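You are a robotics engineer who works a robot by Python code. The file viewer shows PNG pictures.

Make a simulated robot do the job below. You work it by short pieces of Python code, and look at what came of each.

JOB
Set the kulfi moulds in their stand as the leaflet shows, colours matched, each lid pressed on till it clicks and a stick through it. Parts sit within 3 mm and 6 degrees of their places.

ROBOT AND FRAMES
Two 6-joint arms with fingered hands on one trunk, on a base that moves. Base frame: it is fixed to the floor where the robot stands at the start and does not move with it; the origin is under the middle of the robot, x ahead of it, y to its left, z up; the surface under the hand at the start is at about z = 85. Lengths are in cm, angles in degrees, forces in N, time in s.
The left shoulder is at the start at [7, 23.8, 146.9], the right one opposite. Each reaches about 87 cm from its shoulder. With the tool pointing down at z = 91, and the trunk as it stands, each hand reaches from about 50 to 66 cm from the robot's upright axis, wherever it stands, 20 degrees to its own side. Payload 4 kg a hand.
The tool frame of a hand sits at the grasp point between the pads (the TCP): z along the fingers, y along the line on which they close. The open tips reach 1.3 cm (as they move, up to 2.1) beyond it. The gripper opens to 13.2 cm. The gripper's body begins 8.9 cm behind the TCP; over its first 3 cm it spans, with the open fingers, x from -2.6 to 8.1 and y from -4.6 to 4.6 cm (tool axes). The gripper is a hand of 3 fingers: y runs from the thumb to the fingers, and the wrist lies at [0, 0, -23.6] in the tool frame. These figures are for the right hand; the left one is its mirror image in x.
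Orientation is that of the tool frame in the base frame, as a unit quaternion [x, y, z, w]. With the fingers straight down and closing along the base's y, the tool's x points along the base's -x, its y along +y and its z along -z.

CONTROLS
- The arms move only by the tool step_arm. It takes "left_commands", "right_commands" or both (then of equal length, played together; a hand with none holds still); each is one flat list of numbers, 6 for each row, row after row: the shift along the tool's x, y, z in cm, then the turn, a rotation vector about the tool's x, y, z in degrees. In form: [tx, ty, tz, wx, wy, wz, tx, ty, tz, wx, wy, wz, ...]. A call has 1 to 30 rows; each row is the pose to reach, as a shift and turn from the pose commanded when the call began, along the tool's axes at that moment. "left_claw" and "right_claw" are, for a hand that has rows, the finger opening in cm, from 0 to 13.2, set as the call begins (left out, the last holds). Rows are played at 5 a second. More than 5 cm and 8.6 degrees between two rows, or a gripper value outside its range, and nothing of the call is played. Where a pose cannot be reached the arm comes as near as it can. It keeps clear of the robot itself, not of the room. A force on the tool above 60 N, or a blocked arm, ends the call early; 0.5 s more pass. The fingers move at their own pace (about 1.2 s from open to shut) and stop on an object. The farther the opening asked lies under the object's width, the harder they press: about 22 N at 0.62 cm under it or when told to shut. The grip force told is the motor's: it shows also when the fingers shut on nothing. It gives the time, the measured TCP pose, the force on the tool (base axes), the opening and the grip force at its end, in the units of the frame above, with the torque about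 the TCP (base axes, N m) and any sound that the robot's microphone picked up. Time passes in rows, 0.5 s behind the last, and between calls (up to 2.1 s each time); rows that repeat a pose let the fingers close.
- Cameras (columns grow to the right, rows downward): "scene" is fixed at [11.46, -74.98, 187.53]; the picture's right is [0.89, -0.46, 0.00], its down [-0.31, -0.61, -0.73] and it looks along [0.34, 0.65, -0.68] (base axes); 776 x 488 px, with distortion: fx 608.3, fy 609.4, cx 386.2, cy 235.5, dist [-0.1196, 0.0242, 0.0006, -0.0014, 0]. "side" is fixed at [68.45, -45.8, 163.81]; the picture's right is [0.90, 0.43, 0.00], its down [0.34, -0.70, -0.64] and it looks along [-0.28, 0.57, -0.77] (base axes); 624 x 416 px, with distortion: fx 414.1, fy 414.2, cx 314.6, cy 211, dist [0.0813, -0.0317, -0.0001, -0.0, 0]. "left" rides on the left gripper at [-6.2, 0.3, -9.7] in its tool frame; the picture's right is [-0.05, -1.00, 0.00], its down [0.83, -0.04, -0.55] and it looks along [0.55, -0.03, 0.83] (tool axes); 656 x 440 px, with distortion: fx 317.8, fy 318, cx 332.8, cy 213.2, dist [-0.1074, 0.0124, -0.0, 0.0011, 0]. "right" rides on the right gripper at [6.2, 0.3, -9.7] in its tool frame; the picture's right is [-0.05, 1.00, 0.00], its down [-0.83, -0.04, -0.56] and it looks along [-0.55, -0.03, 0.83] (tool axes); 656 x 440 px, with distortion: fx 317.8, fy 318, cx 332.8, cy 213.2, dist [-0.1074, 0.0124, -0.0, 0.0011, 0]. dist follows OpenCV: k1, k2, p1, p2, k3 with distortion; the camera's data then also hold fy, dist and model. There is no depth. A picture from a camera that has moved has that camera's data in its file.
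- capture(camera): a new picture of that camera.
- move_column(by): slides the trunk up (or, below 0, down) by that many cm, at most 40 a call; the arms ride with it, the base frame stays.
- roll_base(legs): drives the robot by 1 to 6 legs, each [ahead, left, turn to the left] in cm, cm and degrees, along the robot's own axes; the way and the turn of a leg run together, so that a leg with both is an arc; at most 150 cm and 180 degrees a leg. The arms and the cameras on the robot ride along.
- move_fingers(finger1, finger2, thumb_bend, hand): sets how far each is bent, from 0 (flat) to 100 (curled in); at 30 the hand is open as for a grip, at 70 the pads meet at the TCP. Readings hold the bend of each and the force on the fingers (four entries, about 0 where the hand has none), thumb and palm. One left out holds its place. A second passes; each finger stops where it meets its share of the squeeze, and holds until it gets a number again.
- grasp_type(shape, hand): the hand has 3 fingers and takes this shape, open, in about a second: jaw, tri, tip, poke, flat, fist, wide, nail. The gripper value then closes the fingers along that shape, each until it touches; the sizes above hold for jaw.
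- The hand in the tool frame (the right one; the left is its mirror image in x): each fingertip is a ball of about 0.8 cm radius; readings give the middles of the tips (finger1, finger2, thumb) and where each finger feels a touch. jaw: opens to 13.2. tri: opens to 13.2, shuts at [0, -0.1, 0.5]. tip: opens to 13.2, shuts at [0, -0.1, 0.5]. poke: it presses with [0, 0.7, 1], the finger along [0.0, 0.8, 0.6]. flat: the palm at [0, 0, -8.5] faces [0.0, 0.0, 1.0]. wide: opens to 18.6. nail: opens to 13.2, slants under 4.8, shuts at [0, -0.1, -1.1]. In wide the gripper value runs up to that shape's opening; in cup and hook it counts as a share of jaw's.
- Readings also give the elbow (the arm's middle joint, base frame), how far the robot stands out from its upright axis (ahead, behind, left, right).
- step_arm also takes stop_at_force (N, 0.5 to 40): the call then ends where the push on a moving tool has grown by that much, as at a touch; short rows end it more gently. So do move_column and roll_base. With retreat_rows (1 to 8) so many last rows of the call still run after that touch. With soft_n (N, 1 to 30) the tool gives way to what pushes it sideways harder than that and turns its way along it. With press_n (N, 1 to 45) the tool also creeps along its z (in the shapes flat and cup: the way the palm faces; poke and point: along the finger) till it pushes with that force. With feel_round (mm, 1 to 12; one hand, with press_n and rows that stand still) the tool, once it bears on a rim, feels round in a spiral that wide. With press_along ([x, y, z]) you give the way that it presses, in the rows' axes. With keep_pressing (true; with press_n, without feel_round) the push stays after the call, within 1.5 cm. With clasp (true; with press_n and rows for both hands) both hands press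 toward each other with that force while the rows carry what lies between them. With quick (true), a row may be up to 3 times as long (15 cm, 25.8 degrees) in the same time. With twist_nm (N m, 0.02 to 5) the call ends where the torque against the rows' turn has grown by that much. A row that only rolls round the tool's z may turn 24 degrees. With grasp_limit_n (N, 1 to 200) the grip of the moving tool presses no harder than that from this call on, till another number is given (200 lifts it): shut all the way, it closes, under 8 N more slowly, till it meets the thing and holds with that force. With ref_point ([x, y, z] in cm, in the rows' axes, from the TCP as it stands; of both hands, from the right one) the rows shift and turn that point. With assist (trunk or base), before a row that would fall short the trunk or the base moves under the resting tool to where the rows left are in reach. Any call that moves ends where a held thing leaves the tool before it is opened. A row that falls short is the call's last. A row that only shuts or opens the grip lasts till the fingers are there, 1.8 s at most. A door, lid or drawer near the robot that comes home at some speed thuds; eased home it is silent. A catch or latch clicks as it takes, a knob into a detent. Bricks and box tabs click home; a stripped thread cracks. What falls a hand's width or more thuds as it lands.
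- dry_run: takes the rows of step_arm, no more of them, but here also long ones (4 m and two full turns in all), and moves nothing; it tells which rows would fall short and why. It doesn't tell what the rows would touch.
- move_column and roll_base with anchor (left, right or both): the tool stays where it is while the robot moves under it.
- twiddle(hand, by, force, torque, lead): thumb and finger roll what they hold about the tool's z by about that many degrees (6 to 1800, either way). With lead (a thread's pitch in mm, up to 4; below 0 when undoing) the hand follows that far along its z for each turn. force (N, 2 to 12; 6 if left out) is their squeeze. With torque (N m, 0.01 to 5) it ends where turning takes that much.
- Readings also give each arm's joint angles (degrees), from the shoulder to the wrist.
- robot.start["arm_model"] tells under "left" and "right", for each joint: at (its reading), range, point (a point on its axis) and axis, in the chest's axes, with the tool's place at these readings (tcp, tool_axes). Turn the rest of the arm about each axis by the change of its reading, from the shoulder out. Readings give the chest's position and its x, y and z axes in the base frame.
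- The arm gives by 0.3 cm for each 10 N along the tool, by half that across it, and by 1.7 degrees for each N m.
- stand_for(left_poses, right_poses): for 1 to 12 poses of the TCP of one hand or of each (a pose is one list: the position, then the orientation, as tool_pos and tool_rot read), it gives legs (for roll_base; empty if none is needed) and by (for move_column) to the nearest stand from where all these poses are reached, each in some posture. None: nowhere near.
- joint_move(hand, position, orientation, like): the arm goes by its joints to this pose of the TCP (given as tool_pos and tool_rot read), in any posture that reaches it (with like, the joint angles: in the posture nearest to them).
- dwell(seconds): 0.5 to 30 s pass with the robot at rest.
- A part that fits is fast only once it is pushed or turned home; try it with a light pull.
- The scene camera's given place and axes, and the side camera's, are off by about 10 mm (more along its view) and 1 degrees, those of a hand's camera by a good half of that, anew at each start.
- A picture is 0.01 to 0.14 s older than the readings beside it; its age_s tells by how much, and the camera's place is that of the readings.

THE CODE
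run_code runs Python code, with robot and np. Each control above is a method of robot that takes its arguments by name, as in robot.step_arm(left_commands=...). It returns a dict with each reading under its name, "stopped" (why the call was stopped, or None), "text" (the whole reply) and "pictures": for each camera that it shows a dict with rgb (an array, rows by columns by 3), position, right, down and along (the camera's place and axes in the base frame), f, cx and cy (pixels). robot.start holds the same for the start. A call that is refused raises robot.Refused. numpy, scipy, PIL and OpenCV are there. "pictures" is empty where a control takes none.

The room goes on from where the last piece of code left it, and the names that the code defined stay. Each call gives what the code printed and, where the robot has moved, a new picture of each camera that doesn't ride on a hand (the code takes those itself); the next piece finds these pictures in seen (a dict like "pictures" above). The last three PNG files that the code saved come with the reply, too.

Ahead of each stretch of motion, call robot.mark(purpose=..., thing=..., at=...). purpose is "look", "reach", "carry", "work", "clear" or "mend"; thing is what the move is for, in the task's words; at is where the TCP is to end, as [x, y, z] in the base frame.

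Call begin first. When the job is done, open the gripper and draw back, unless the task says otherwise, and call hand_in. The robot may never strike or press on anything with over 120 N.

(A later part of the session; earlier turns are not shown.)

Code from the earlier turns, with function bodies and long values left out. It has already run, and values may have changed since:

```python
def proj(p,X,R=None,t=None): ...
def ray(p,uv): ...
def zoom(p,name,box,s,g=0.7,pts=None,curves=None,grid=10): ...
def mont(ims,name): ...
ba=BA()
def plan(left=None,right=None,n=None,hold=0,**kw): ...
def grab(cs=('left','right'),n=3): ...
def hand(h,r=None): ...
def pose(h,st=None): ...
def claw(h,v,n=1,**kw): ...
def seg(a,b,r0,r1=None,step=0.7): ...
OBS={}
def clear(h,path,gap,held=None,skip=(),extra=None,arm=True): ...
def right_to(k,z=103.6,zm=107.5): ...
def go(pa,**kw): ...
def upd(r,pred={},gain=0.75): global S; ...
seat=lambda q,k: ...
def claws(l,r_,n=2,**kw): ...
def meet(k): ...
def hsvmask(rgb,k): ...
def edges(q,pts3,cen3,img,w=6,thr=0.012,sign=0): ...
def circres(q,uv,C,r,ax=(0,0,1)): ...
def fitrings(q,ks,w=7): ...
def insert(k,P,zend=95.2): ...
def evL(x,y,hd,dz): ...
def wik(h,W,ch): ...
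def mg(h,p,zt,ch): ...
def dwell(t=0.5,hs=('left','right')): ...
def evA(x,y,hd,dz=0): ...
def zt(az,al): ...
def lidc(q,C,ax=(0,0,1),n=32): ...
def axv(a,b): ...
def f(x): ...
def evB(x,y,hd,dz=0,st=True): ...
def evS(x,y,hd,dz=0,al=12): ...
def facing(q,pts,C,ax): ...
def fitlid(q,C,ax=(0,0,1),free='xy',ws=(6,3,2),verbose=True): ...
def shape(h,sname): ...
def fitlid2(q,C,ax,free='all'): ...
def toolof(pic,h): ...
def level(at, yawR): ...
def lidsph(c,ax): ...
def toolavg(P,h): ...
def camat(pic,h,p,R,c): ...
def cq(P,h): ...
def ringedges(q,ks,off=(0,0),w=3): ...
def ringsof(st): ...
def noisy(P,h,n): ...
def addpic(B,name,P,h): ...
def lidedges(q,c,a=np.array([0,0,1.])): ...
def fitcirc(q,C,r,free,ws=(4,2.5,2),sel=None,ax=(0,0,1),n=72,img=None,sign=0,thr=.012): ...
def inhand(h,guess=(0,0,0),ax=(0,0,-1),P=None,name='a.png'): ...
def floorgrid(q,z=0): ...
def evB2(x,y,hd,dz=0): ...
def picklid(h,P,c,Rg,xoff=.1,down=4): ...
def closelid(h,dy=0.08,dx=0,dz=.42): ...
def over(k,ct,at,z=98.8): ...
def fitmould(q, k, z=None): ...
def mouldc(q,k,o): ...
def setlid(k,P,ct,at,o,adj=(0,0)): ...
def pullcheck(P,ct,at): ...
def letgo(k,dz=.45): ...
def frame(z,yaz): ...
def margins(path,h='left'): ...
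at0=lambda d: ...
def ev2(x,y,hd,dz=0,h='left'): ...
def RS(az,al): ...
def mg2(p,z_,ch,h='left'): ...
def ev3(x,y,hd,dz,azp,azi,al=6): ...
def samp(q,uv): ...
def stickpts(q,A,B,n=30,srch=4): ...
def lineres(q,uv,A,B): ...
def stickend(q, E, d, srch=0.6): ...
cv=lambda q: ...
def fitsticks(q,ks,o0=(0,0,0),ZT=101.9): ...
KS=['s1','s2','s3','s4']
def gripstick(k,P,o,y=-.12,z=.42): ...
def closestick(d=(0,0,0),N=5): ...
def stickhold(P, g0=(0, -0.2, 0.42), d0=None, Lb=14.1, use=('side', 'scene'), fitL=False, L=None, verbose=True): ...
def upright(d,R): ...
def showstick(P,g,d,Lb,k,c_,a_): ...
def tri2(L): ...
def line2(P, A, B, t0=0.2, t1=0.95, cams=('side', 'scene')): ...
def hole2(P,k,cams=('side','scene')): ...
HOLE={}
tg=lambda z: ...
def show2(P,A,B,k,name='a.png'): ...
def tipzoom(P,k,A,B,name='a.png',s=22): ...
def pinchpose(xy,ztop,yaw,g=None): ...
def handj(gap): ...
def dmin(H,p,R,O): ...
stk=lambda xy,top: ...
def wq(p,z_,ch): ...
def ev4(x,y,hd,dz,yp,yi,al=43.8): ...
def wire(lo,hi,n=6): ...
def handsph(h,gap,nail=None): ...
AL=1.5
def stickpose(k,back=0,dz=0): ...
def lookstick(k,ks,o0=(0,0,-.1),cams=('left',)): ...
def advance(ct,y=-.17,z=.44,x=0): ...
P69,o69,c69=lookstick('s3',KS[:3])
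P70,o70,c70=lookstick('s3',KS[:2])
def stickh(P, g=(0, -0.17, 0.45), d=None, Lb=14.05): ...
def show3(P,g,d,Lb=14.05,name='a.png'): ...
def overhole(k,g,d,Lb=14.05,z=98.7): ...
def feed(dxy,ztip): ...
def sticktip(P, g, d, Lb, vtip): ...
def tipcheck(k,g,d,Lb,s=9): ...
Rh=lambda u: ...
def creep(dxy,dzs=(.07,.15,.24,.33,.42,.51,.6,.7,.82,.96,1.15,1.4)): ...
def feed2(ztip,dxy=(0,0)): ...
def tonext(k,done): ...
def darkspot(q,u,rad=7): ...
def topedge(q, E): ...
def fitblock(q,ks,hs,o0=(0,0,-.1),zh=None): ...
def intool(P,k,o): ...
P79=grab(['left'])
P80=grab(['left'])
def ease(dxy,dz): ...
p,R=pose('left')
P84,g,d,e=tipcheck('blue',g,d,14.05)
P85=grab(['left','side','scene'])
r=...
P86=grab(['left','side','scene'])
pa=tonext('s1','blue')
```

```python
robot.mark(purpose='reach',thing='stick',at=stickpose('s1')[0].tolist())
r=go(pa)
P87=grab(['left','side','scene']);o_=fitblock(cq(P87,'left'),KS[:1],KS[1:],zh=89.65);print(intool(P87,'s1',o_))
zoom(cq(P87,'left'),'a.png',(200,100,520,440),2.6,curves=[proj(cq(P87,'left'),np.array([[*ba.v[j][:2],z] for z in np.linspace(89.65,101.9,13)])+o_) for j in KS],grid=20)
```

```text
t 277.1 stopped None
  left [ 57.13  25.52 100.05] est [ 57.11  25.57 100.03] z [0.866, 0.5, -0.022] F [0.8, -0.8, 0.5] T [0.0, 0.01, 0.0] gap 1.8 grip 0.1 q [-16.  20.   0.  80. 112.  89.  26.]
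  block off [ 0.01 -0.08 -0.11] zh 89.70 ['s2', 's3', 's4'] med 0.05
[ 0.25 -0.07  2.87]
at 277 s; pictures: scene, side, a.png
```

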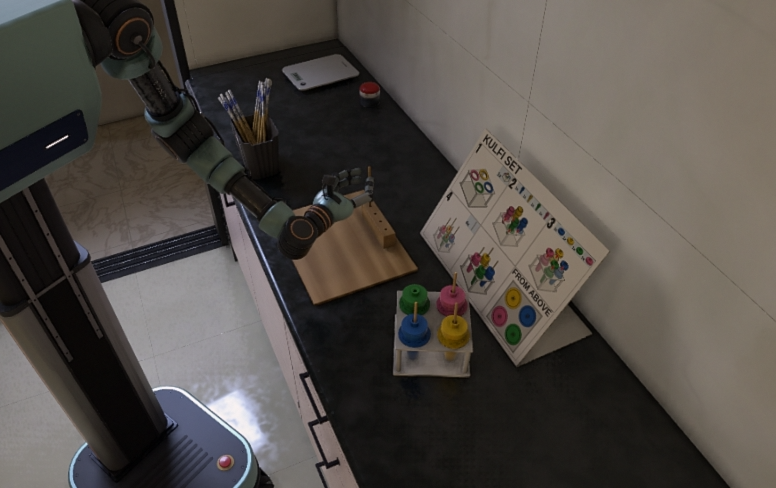

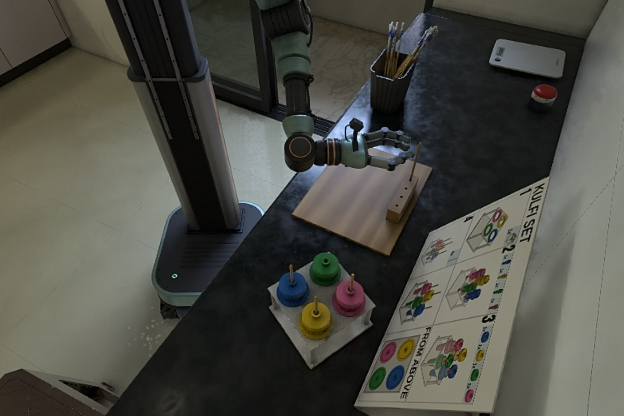

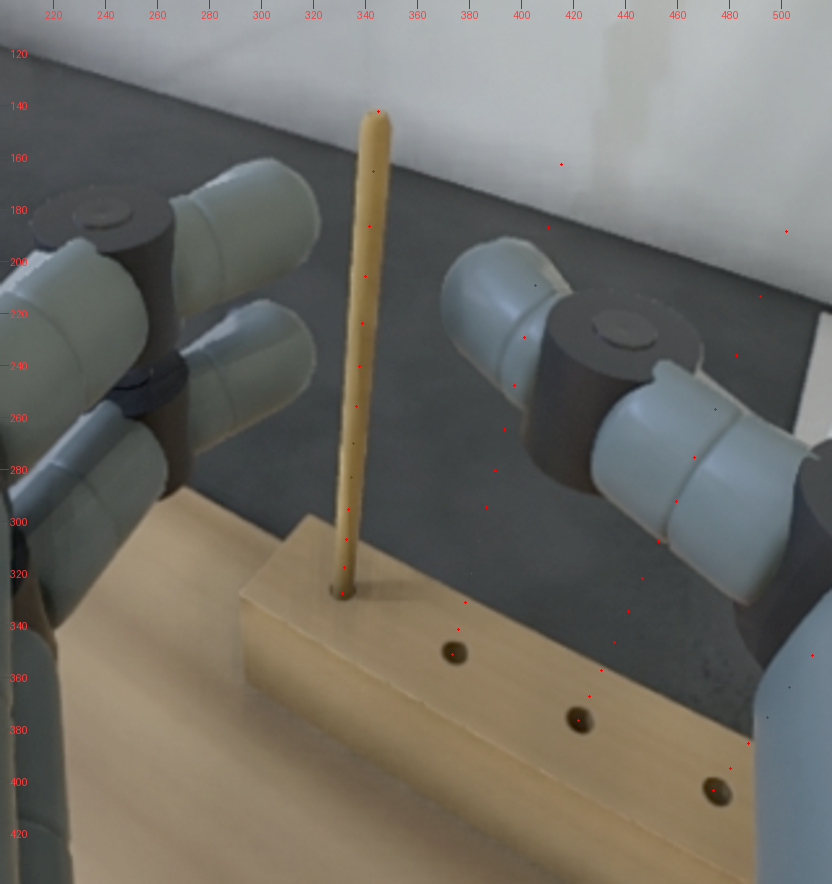

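```python
r=advance(intool(P87,'s1',o_),y=-.13,z=.44,x=0)
P88=grab(['left']);o_=fitblock(cq(P88,'left'),KS[:1],KS[1:],zh=89.65);c88=intool(P88,'s1',o_);print(c88)
if r['stopped'] is None and abs(c88[2]-.44)<.1 and abs(c88[1]+.15)<.2:
    r=closestick((0,c88[1]+.15 if abs(c88[1]+.15)>.05 else 0,0),N=3)
P89=grab(['left']);zoom(cq(P89,'left'),'a.png',(250,130,450,420),3,grid=20)
```

```text
t 278.5 stopped None
  left [59.06 26.75 99.81] est [59.09 26.77 99.79] z [0.865, 0.501, -0.023] F [0.6, 0.2, 0.2] T [-0.01, -0.03, -0.01] gap 1.8 grip 0.1 q [-16.  23.   0.  77. 115.  88.  28.]
  block off [-0.   -0.08 -0.14] zh 89.70 ['s2', 's3'] med 0.03
[-0.   -0.15  0.46]
t 280.3 stopped None
  left [59.04 26.8  99.84] est [59.05 26.79 99.83] z [0.865, 0.501, -0.023] F [0.3, -0.4, -0.5] T [0.04, -0.02, 0.0] gap 0.03 grip 3.1 q [-16.  23.   0.  77. 115.  88.  28.]
  extra {'left_mean force': [-0.04, -0.01, 0.03], 'right_mean force': [0.15, 0.08, 0.16]}
  tips [[-1.23, 0.99, 0.5], [1.2, 0.89, 0.61], [0.02, -0.88, 0.4]] ff [1.0, 2.6, 0.1, 0.0, 3.5, 0.1] {'left_touch': [[-1.2, 0.28, 0.77], [1.16, 0.31, 0.66], [-0.03, -0.13, 0.56]]}
at 280 s; pictures: scene, side, a.png
```

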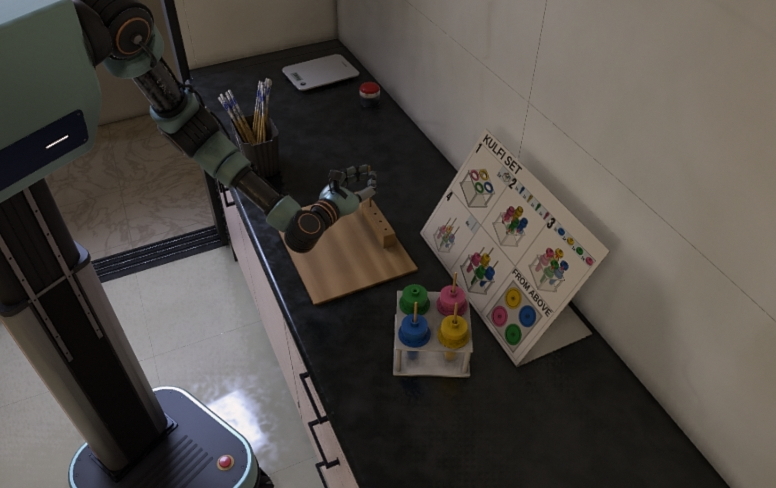

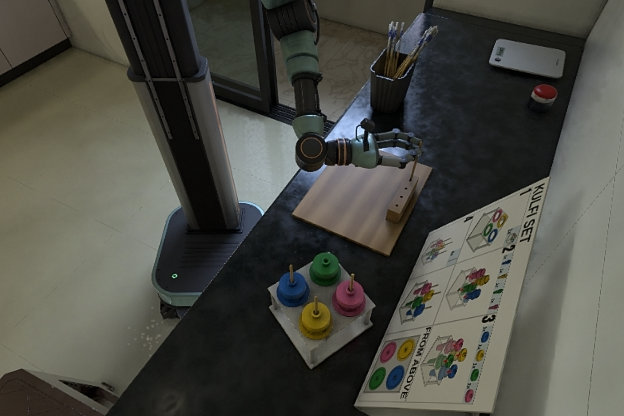

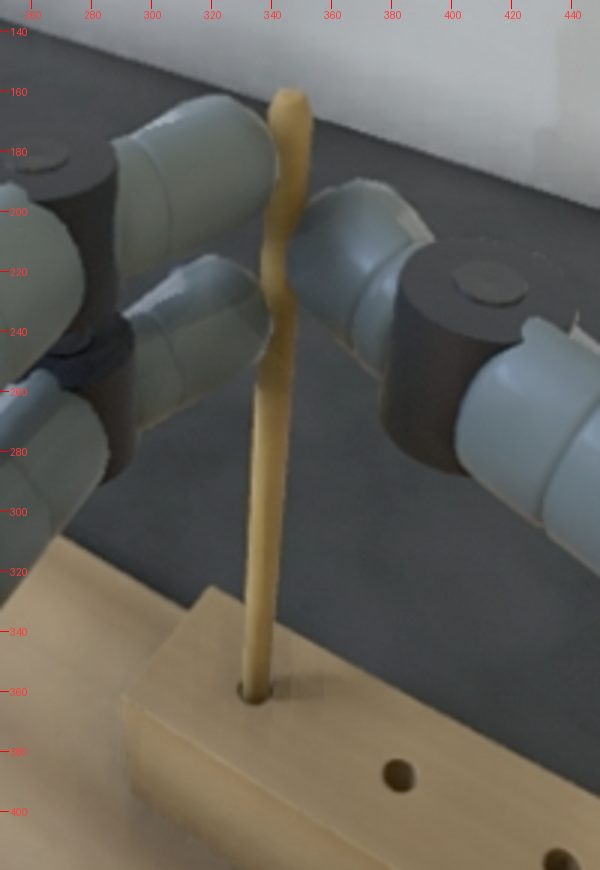

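```python
for P_,nm in((P69,'s3 open'),(P70,'s3 shut'),(P79,'s2 open'),(P80,'s2 shut'),(P88,'s1 open'),(P89,'s1 shut')):
    qq=cq(P_,'left');k=nm[:2];hs=KS[KS.index(k)+1:]
    p_,R_=toolavg(P_,'left');gg,d_=stickh(P_,(0,-.1,.45),np.array([1,-.01,.026]),10.2)
    print(nm,'top',topedge(qq,p_+R_@(gg-1.95*d_)).round(1),'hole',darkspot(qq,proj(qq,np.array([[*ba.v[hs[0]][:2],89.5]]))[0]).round(1))
r=robot.dwell(seconds=.5);upd(r,gain=.2);hand('left')
mont([[zoom(cq(P_,'left'),None,(290,145,400,270),5.4,grid=10) for P_ in(P70,P80,P89)]],'a.png')
```

```text
stick g [ 0.   -0.27  0.45] d [1.0, 0.001, 0.026] n 41 med 0.06 tip px [334.6 364.8] t 10.84 (2.8) top px [365.8  41.5] t 5.63
s3 open top [354.5 161.7] hole [383.1 388.8]
  stick g [ 0.   -0.18  0.45] d [1.0, 0.009, 0.026] n 39 med 0.07 tip px [331.8 364.4] t 10.81 (2.8) top px [367.  15.] t 6.29
s3 shut top [352.6 161.8] hole [380.6 388.3]
  stick g [ 0.   -0.09  0.45] d [1.0, 0.005, 0.026] n 42 med 0.08 tip px [330.9 363.5] t 10.71 (2.7) top px [360.1  43.1] t 5.58
s2 open top [349.4 163.4] hole [379. 387.]
  stick g [ 0.   -0.05  0.45] d [1.0, -0.007, 0.026] n 40 med 0.07 tip px [332.6 363.5] t 10.70 (2.7) top px [356.   43.3] t 5.57
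s2 shut top [347.5 163. ] hole [380.2 387. ]
  stick g [ 0.   -0.15  0.45] d [1.0, -0.001, 0.026] n 44 med 0.06 tip px [333.  364.4] t 10.80 (2.6) top px [361.2  39.7] t 5.67
s1 open top [350.9 162. ] hole [381.4 387.9]
  stick g [ 0.   -0.04  0.45] d [1.0, -0.017, 0.026] n 36 med 0.07 tip px [334.3 364.6] t 10.82 (3.4) top px [353.2  53.2] t 5.31
s1 shut top [346.9 159.5] hole [382.3 388.2]
  tips [[-1.23, 0.99, 0.5], [1.2, 0.89, 0.61], [0.02, -0.88, 0.4]] ff [1.0, 2.6, 0.0, 0.1, 3.5, 0.0] {'left_touch': [[-1.16, 0.27, 0.7], [1.09, 0.29, 0.68], [-0.02, -0.19, 0.63]]}
at 281 s; pictures: scene, side, a.png
```

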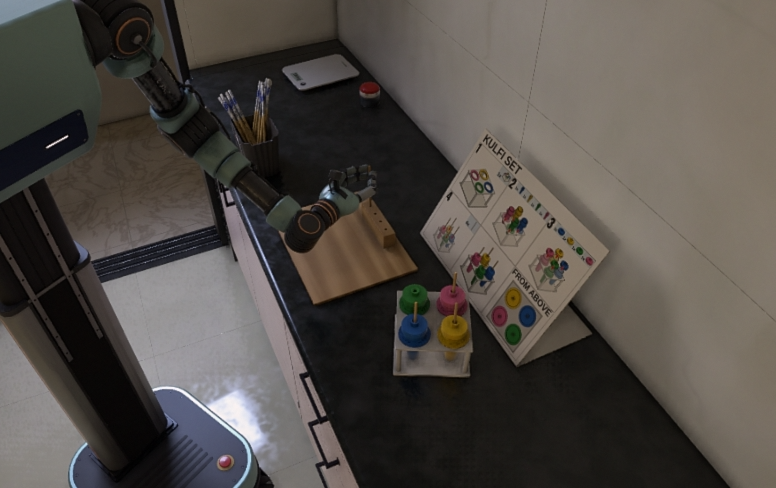

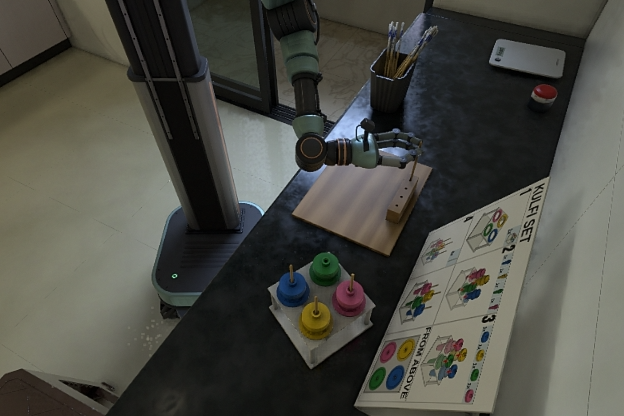

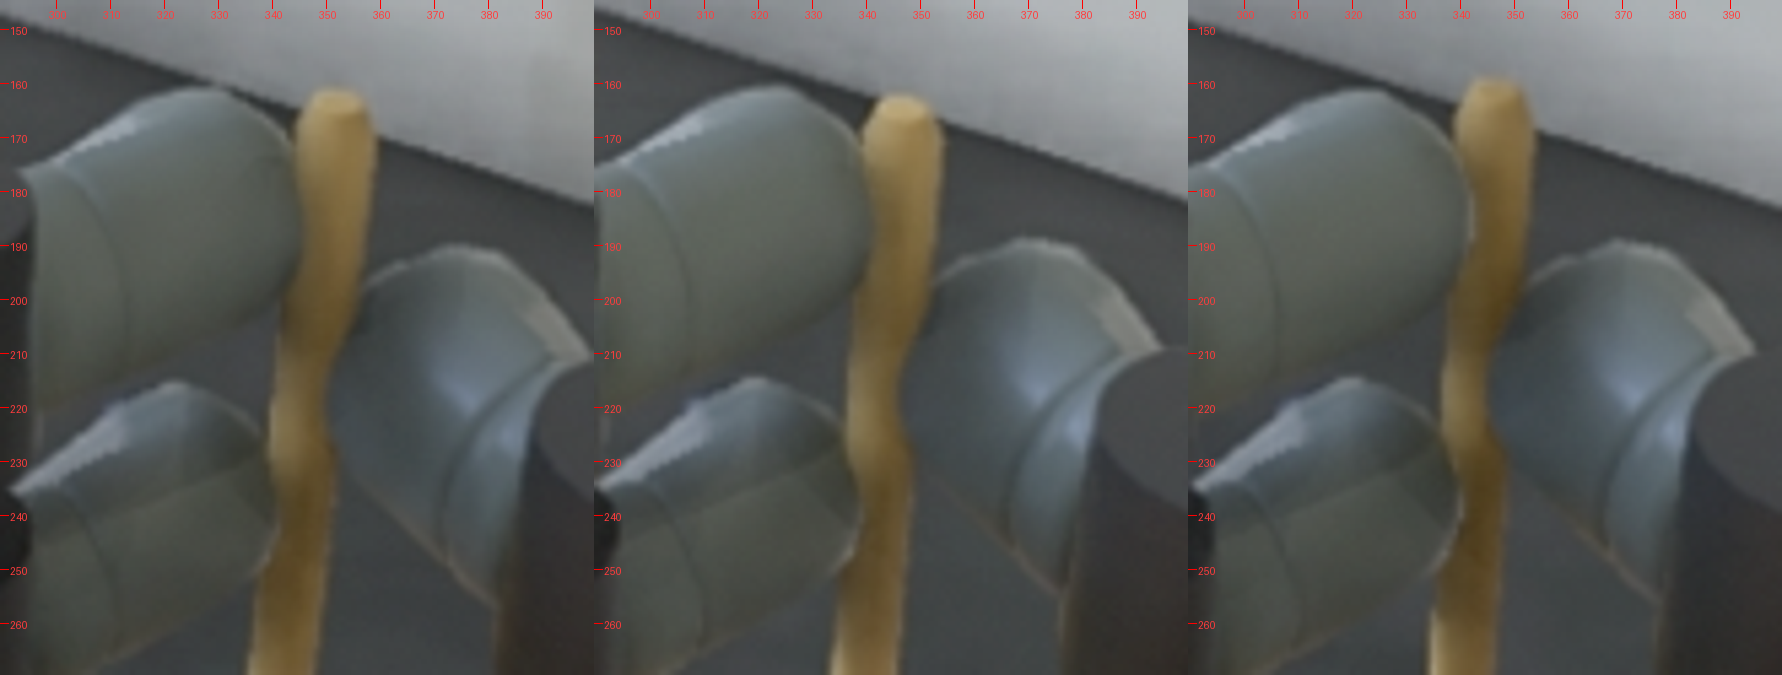

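```python
robot.mark(purpose='mend',thing='stick',at=pose('left')[0].tolist())
claw('left',1.0)
P90=grab(['left']);qq=cq(P90,'left');p_,R_=toolavg(P90,'left');gg,d_=stickh(P90,(0,-.1,.45),np.array([1,-.01,.026]),10.2)
print('top',topedge(qq,p_+R_@(gg-1.95*d_)).round(1),'hole',darkspot(qq,proj(qq,np.array([[*ba.v['s2'][:2],89.5]]))[0]).round(1))
mont([[zoom(cq(P_,'left'),None,(290,145,400,270),5.4,grid=10) for P_ in(P88,P89,P90)]],'a.png')
```

```text
t 282.1 stopped None
  left [59.05 26.79 99.84] est [59.05 26.79 99.84] z [0.865, 0.501, -0.023] F [-0.1, -0.3, 0.1] T [-0.03, 0.0, 0.0] gap 1.11 grip 0.1 q [-16.  23.   0.  77. 115.  88.  28.]
  extra {'left_mean force': [-0.13, 0.18, -0.11], 'right_mean force': [0.02, -0.22, 0.26]}
  tips [[-1.17, 1.4, 0.55], [1.21, 1.25, 0.51], [0.1, -1.43, 0.41]] ff [0.1, 0.0, 0.0, 0.1, 0.0, 0.0] {}
  stick g [0.   0.02 0.45] d [0.999, -0.02, 0.026] n 40 med 0.05 tip px [333.6 364.6] t 10.82 (3.5) top px [351.7  29.2] t 5.92
top [345.  158.7] hole [382.1 388.3]
at 282 s; pictures: scene, side, a.png
```

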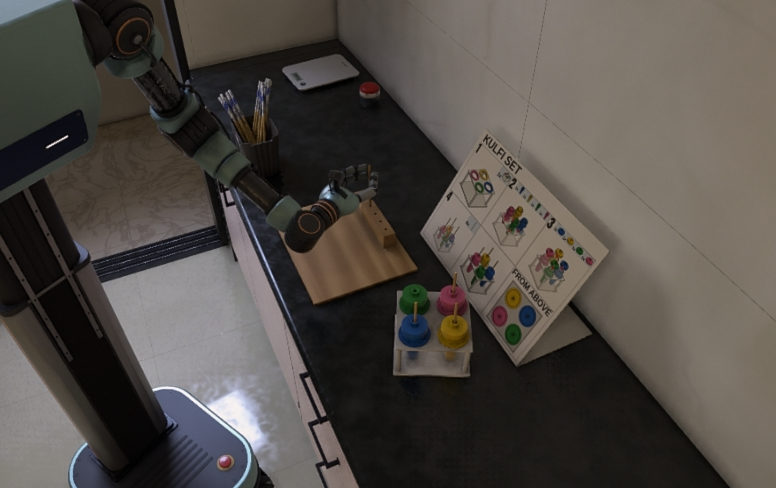

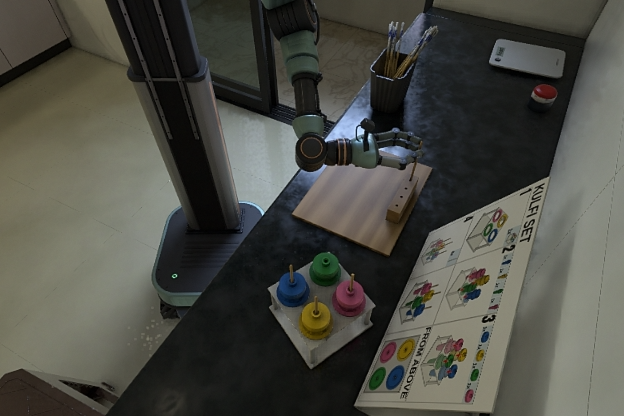

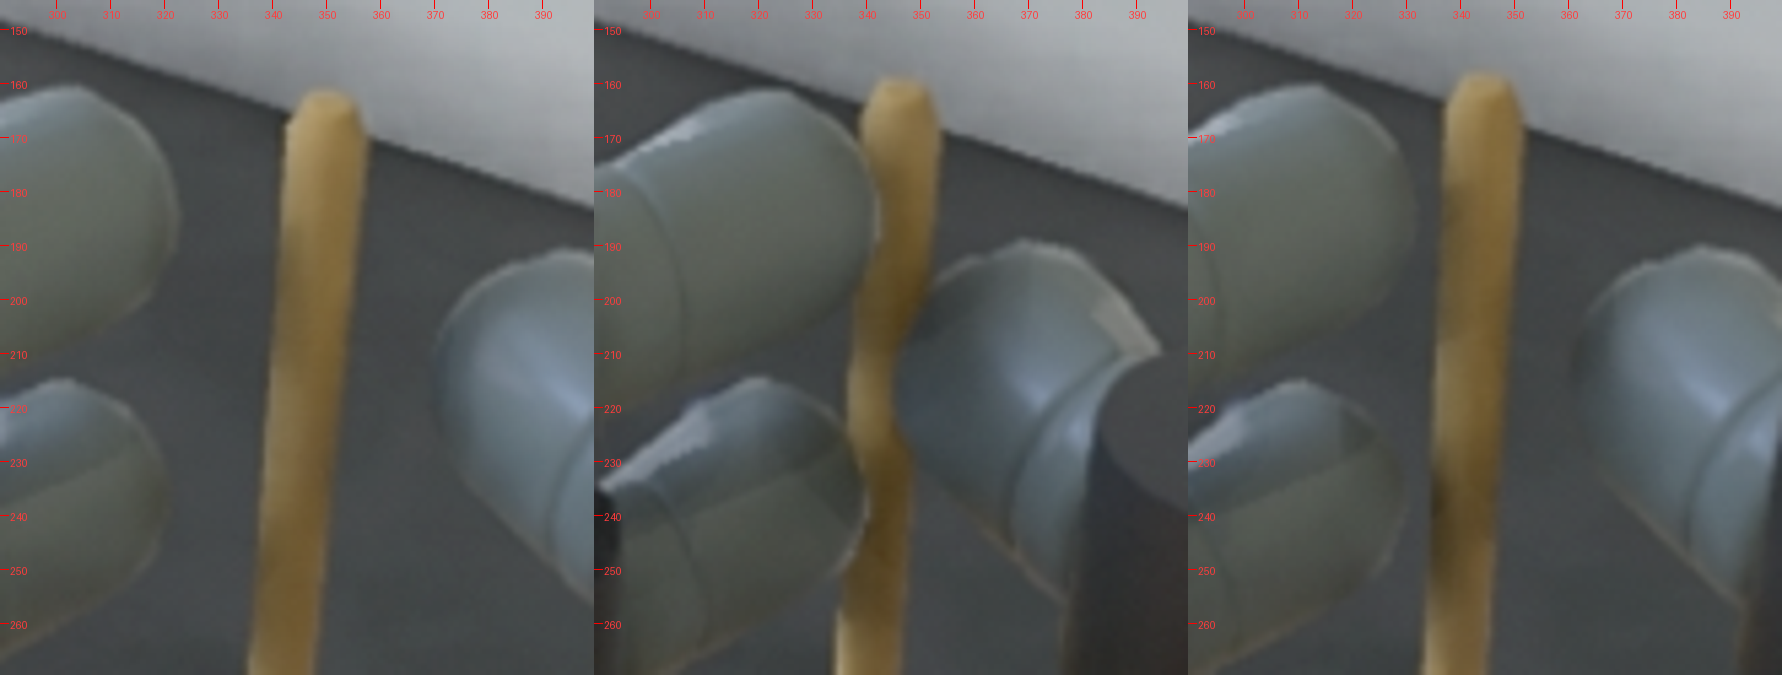

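```python
p,R=pose('left');r=go({'left':[(p+R@np.array([0,.15,.28])*u,R) for u in(.6,1)]})
P91=grab(['left']);qq=cq(P91,'left');p_,R_=toolavg(P91,'left');gg,d_=stickh(P91,(0,-.1,.45),np.array([1,-.02,.005]),10.2)
print('top',topedge(qq,p_+R_@(gg-1.95*d_)).round(1),'hole',darkspot(qq,proj(qq,np.array([[*ba.v['s2'][:2],89.5]]))[0]).round(1))
for P_ in(P88,P90,P91):
    qq=cq(P_,'left');p_,R_=toolavg(P_,'left');u=darkspot(qq,proj(qq,np.array([[*ba.v['s2'][:2],89.5]]))[0]);rr=ray(qq,u)[0]@R_;cpos=(qq['position']-p_)@R_
    print(cpos+rr*(10.35-cpos[0])/rr[0])
```

```text
t 282.8 stopped None
  left [59.24 27.19 99.82] est [59.23 27.16 99.82] z [0.867, 0.499, -0.02] F [0.8, -0.4, 0.1] T [0.03, 0.01, 0.02] gap 1.16 grip 0.0 q [-16.  23.   0.  77. 116.  88.  28.]
  stick g [ 0.   -0.19  0.45] d [1.0, -0.019, 0.005] n 43 med 0.07 tip px [337.1 369.5] t 10.95 (3.3) top px [358.6  44.6] t 5.53
top [351.  163.3] hole [386.5 393.4]
[10.35 -2.71 -0.88]
[10.35 -2.74 -0.9 ]
[10.35 -2.94 -1.19]
at 283 s; pictures: scene, side
```

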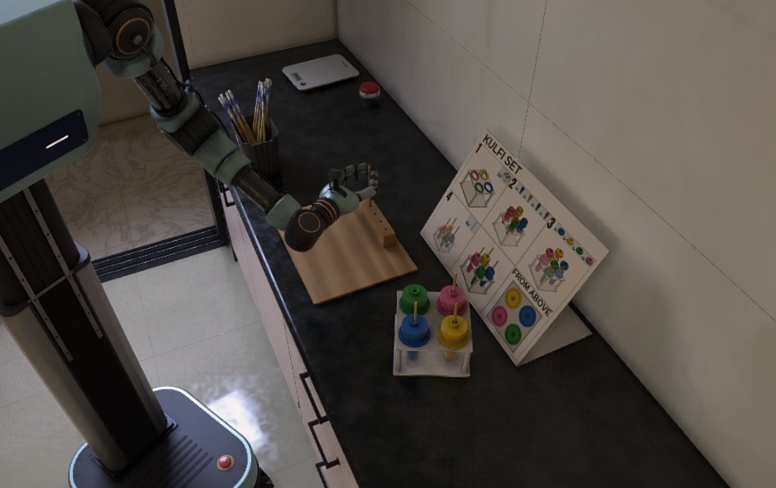

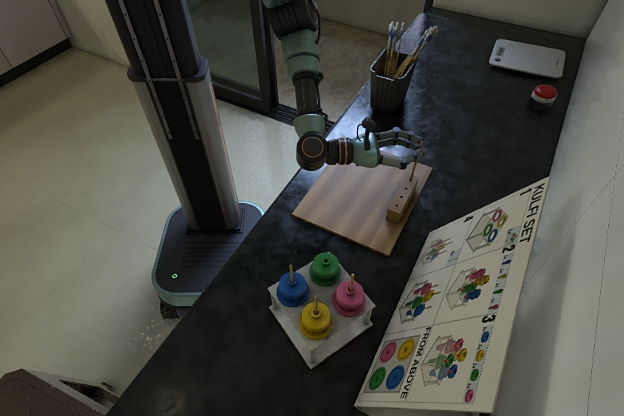

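```python
r=closestick((0,-.1,0),N=3)
P92=grab(['left']);qq=cq(P92,'left');p_,R_=toolavg(P92,'left');gg,d_=stickh(P92,(0,-.1,.45),np.array([1,-.02,.005]),10.2)
print('top',topedge(qq,p_+R_@(gg-1.95*d_)).round(1),'hole',darkspot(qq,proj(qq,np.array([[*ba.v['s2'][:2],89.5]]))[0]).round(1))
mont([[zoom(cq(P_,'left'),None,(290,145,400,270),5.4,grid=10) for P_ in(P80,P91,P92)]],'a.png')
```

```text
t 284.6 stopped None
  left [59.24 27.01 99.75] est [59.25 27.03 99.77] z [0.866, 0.5, -0.023] F [-0.5, -0.3, 1.6] T [0.0, 0.0, 0.01] gap 0.03 grip 2.9 q [-16.  23.   0.  77. 116.  88.  28.]
  extra {'left_mean force': [0.36, -0.33, 0.17], 'right_mean force': [0.1, -0.03, -0.19]}
  tips [[-1.19, 0.77, 0.57], [1.17, 0.77, 0.62], [-0.01, -0.94, 0.43]] ff [1.6, 1.7, 0.1, 0.0, 3.2, 0.0] {'left_touch': [[-1.21, 0.2, 0.69], [1.11, 0.13, 0.58], [0.01, -0.29, 0.6]]}
  stick g [ 0.   -0.18  0.45] d [1.0, -0.009, 0.005] n 39 med 0.07 tip px [335.1 368.5] t 10.85 (3.2) top px [360.1  41.5] t 5.61
top [351.3 160.7] hole [384.7 392.7]
at 285 s; pictures: scene, side, a.png
```

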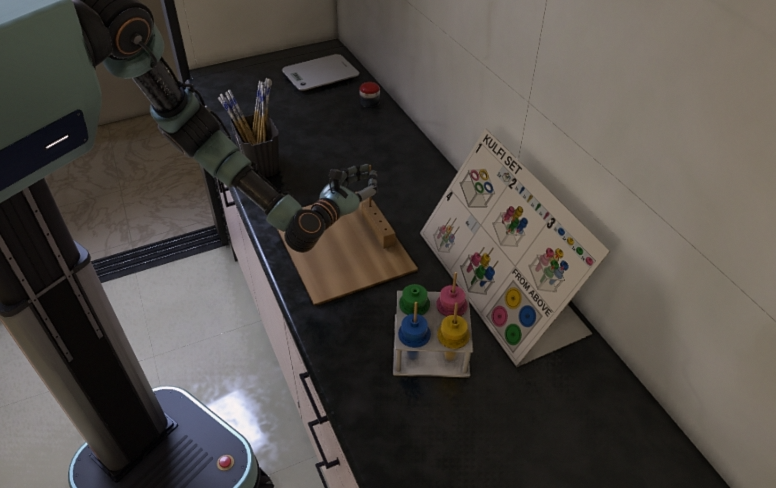

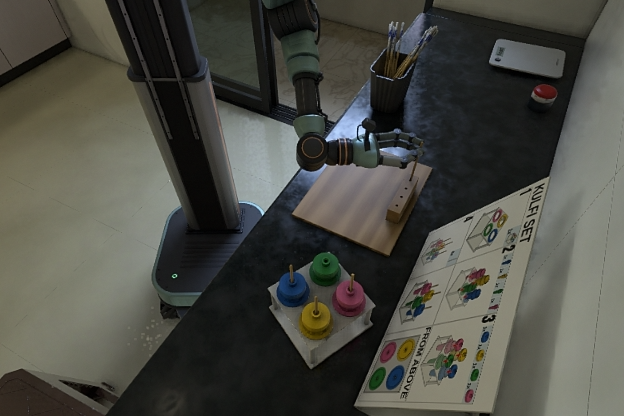

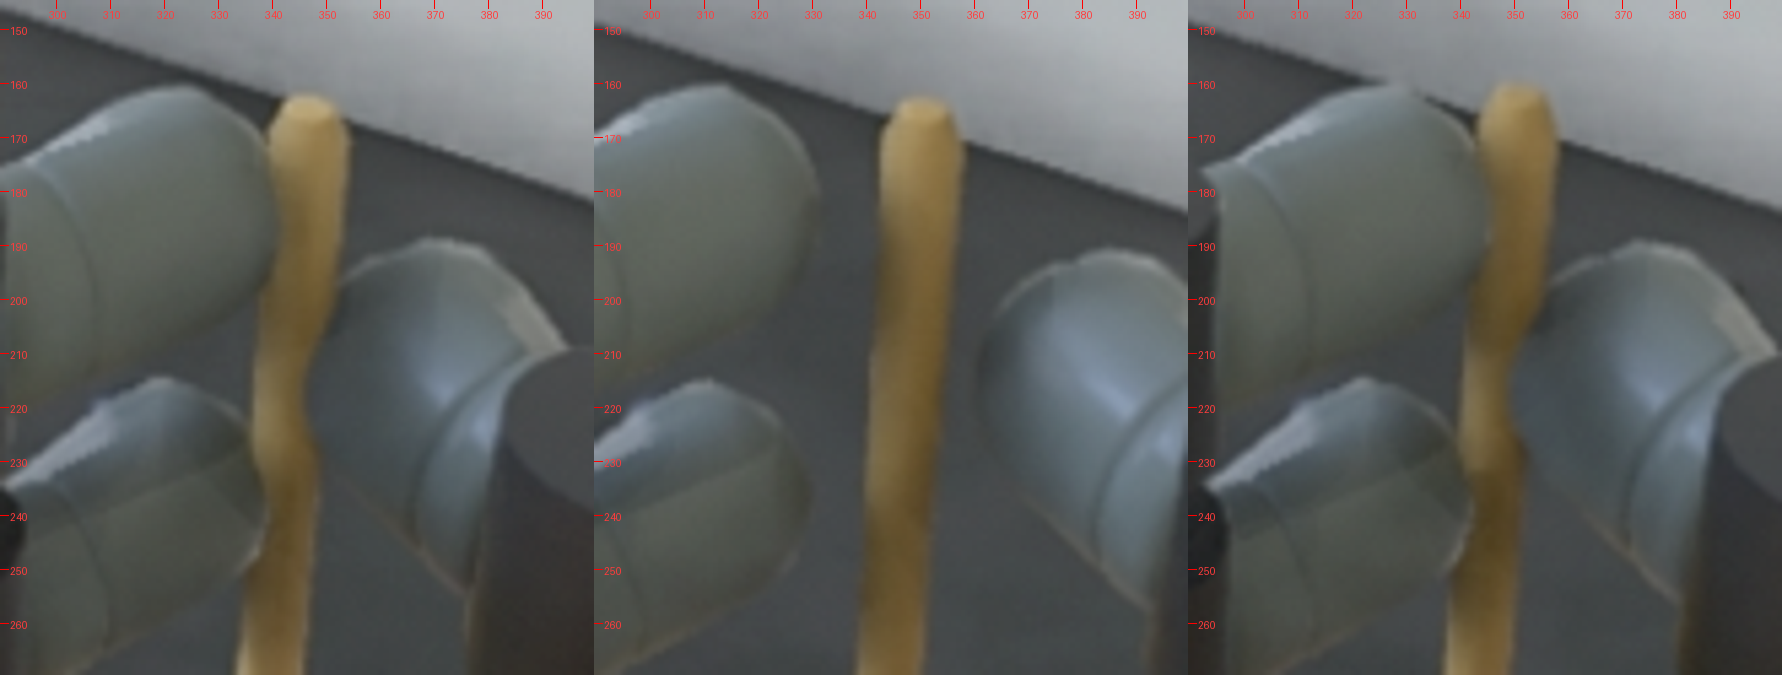

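```python
p,R=pose('left')
robot.mark(purpose='carry',thing='stick',at=[*HOLE['green'][:2],112.4])
r=go(plan(left=[(p+[0,0,5.3],R)],vs=.9,ramp=1),stop_at_force=3);hand('left')
P93=grab(['left','side','scene']);g,d=stickh(P93,(0,-.18,.56),np.array([1,-.009,0.0001]))
show3(P93,g,d)
```

```text
t 287.3 stopped None
  left [ 59.32  27.14 105.18] est [ 59.3   27.11 105.15] z [0.867, 0.497, -0.023] F [0.0, -0.6, 0.8] T [0.02, 0.02, 0.01] gap 0.03 grip 2.5 q [-21.  28.   0.  90. 121.  93.  21.]
  tips [[-1.19, 0.77, 0.57], [1.17, 0.77, 0.62], [-0.01, -0.94, 0.43]] ff [1.6, 1.8, 0.0, 0.0, 3.2, 0.1] {'left_touch': [[-1.21, 0.23, 0.63], [1.17, 0.11, 0.53], [-0.03, -0.23, 0.57]]}
  stick g [ 0.   -0.18  0.56] d [1.0, -0.008, 0.0] n 40 med 0.06 tip px [332.2 401. ] t 15.05 (3.8) top px [351.2 161. ] t 1.92
at 287 s; pictures: scene, side, a.png
```

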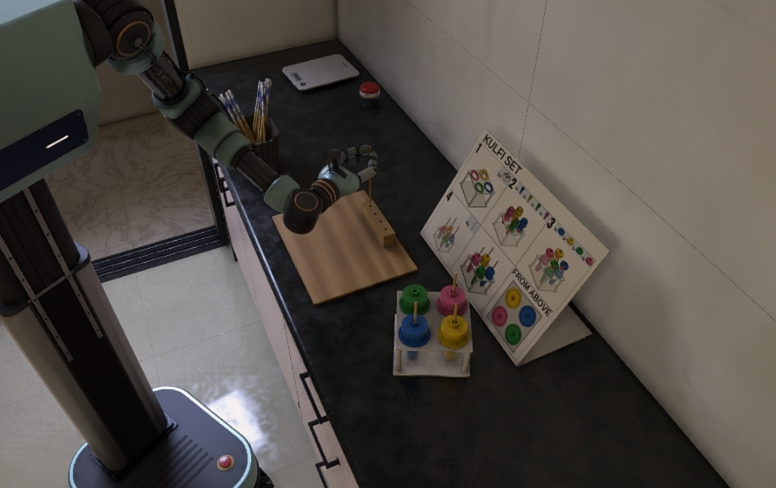

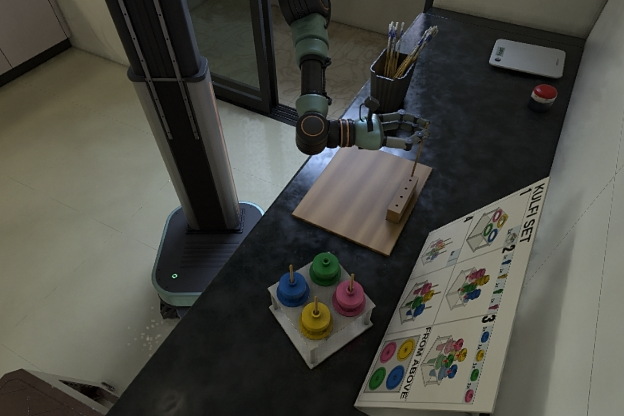

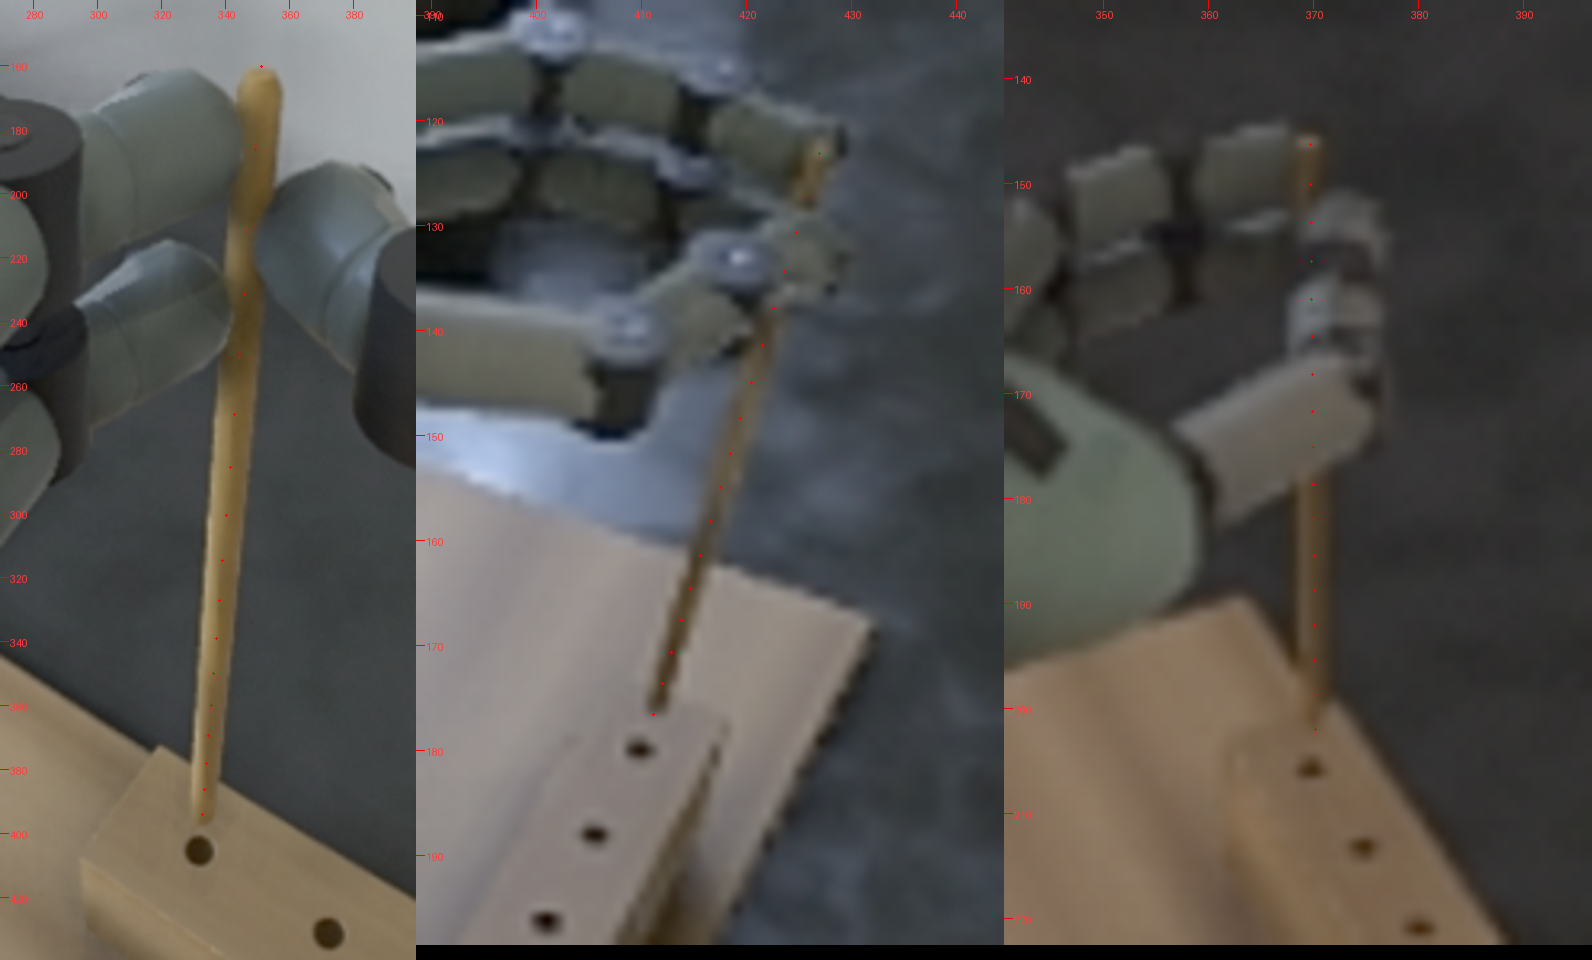

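```python
OBS.pop('s1',None);Ri=RS(-20,AL);p,R=pose('left')
pe,Re=overhole('green',g,d,z=98.5);pe=pe+[-.17,.12,0]
W=[(p+[-1.0,-4.5,2.2],RS(25,AL)),(np.array([53.8,4,112.8]),RS(-5,AL)),(pe,Re)]
pa=plan(left=W,vs=2.6,ws=5.5);print(len(pa['left']));margins(pa['left']);clear('left',pa['left'],.3,held=seg(g,g+d*14.05,.28))
r=go(pa);hand('left')
P94,g,d,e=tipcheck('green',g,d,14.05)
```

```text
16
  margins [13, 13, 13, 14, 13, 12, 12, 11, 11, 11, 11, 11, 12, 13, 13, 13]
  clear left zmin 90.9 {'block': (np.float64(0.5), 0, [14.0, -0.0, 1.0]), 'pgreen': (np.float64(2.0), 14, [14.0, -0.0, 1.0]), 'lgreen': (np.float64(0.7), 15, [14.0, -0.0, 1.0])}
t 291.5 stopped None
  left [ 52.01  -6.67 112.6 ] est [ 51.98  -6.68 112.59] z [0.94, -0.341, -0.003] F [-0.3, 0.3, -0.1] T [0.02, 0.02, 0.0] gap 0.03 grip 3.4 q [ -9.   5.   0. 101.  96.  45.  -3.]
  tips [[-1.19, 0.77, 0.57], [1.17, 0.77, 0.62], [-0.01, -0.94, 0.43]] ff [1.6, 1.6, 0.0, 0.0, 3.3, 0.0] {'left_touch': [[-1.16, 0.2, 0.63], [1.08, 0.24, 0.55], [0.04, -0.31, 0.67]]}
  stick g [ 0.   -0.19  0.56] d [1.0, -0.008, 0.0] n 39 med 0.08 tip px [332.5 398.6] t 14.70 (4.1) top px [352.1 149. ] t 2.35
  lid [52.25 -7.07 95.4 ] [0.006, -0.003, 1.0] n 89 med 0.16
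  line2 A [ 52.65  -7.12 114.47] B [52.49 -7.12 98.47] dir [-0.01, 0.0, -1.0] {'side': 40, 'scene': 33} med 0.08 ends {'side': [0.72, 3.06], 'scene': [0.72, 3.25]}
  hand cam: tip-hole [0.17 0.12 0.89] dir [-0.003, 0.002, -1.0]  fixed cams: line-hole [-0.01  0.12]
at 292 s; pictures: scene, side, a.png
```

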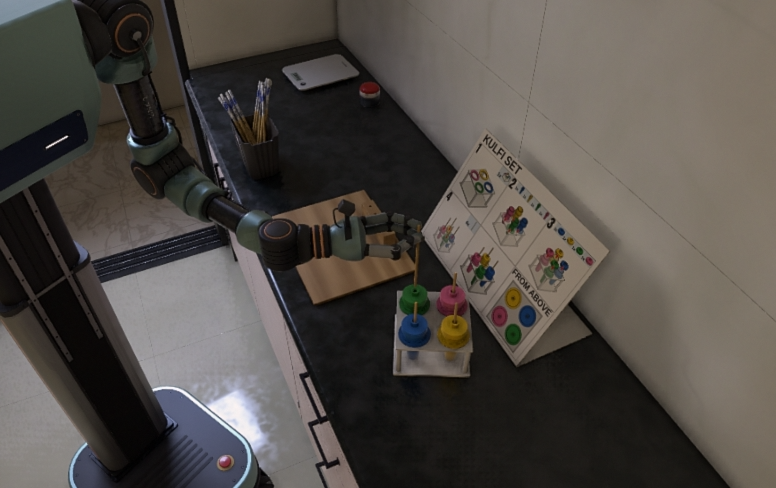

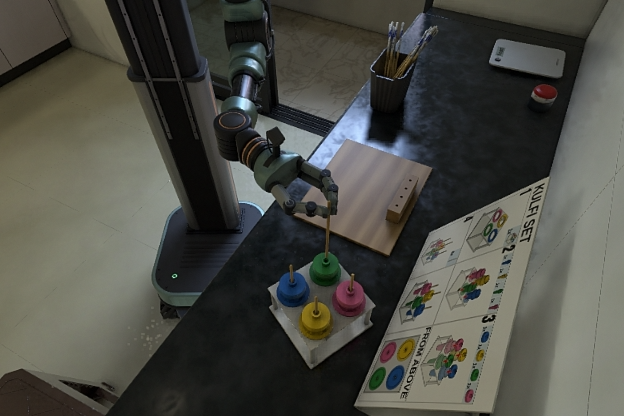

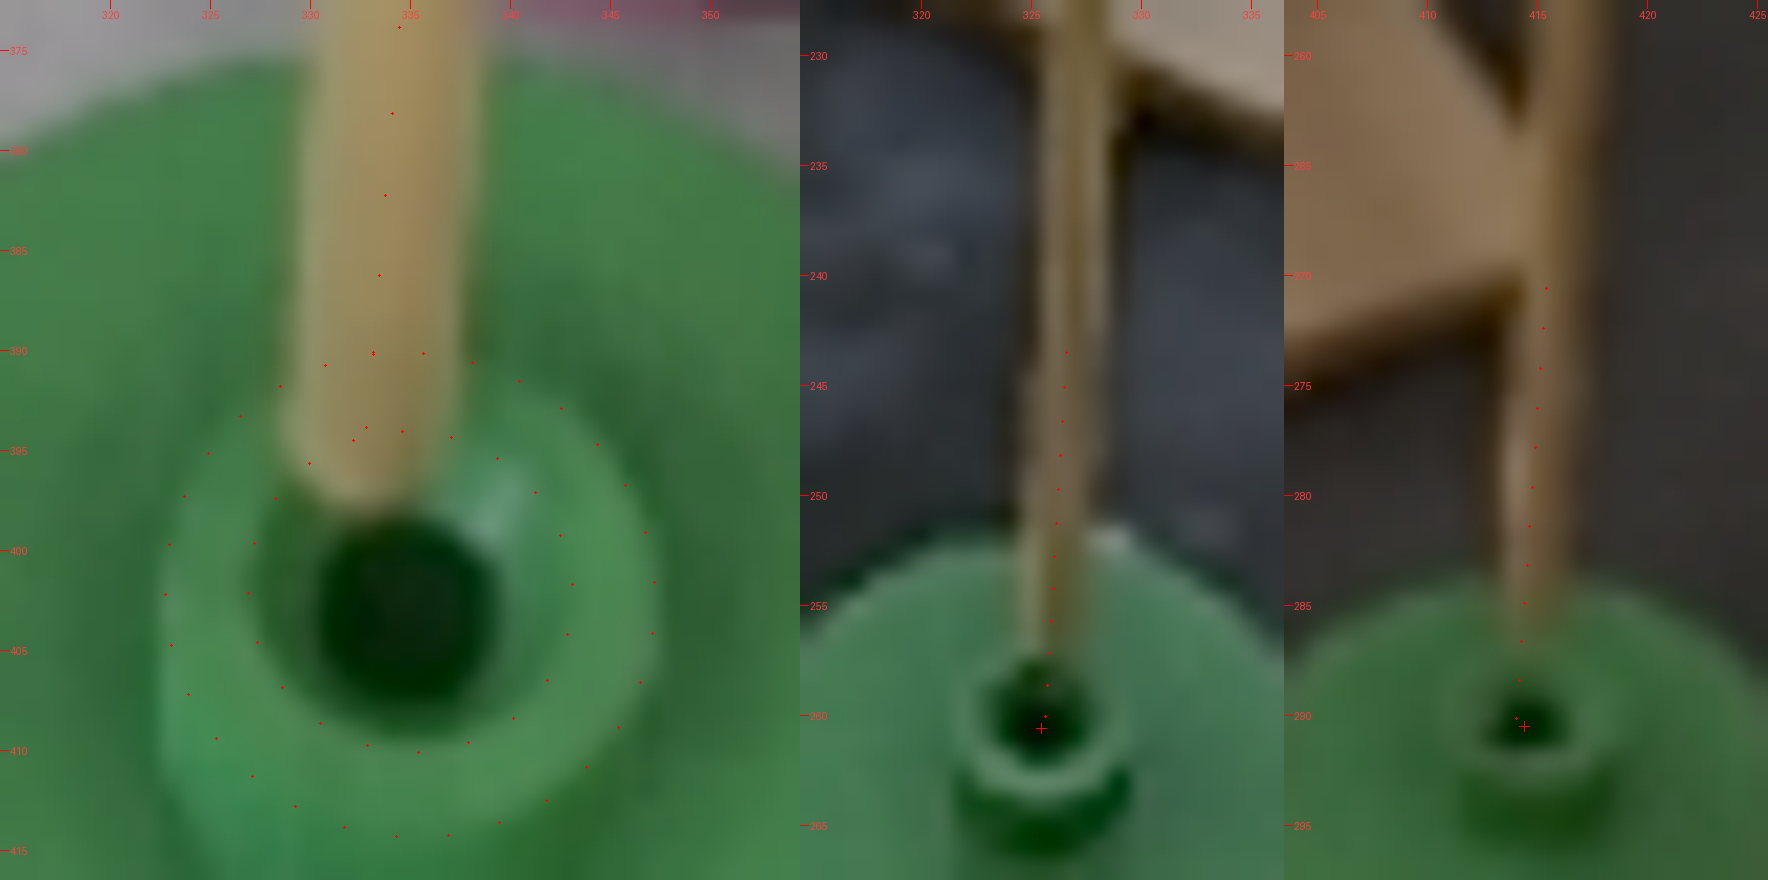

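```python
d=sticktip(P94,g,d,14.05,395.7)
r=ease((-.02,-.14),.75)
P95,g,d,e=tipcheck('green',g,d,14.05)
```

```text
t 293.2 stopped None
  left [ 51.97  -6.7  111.9 ] est [ 51.97  -6.73 111.88] z [0.941, -0.339, -0.003] F [-0.1, 1.2, 0.0] T [-0.02, -0.01, 0.0] gap 0.03 grip 3.1 q [-9.  4.  0. 99. 95. 45. -1.]
  tips [[-1.19, 0.77, 0.57], [1.17, 0.77, 0.62], [-0.01, -0.94, 0.43]] ff [1.7, 1.7, 0.0, 0.0, 3.3, 0.1] {'left_touch': [[-1.2, 0.11, 0.56], [1.07, 0.04, 0.55], [0.07, -0.28, 0.59]]}
  stick g [ 0.   -0.18  0.56] d [1.0, -0.008, -0.008] n 36 med 0.07 tip px [332.5 398.2] t 14.39 (5.1) top px [351.  158.8] t 1.99
  lid [52.33 -7.1  95.37] [0.01, -0.006, 1.0] n 85 med 0.15
  line2 A [ 52.6   -7.25 113.8 ] B [52.43 -7.17 97.8 ] dir [-0.011, 0.005, -1.0] {'side': 40, 'scene': 33} med 0.06 ends {'side': [0.06, 4.31], 'scene': [0.63, 3.77]}
  hand cam: tip-hole [-0.04  0.1   0.26] dir [-0.011, 0.004, -1.0]  fixed cams: line-hole [-0.06  0.07]
at 293 s; pictures: scene, side, a.png
```

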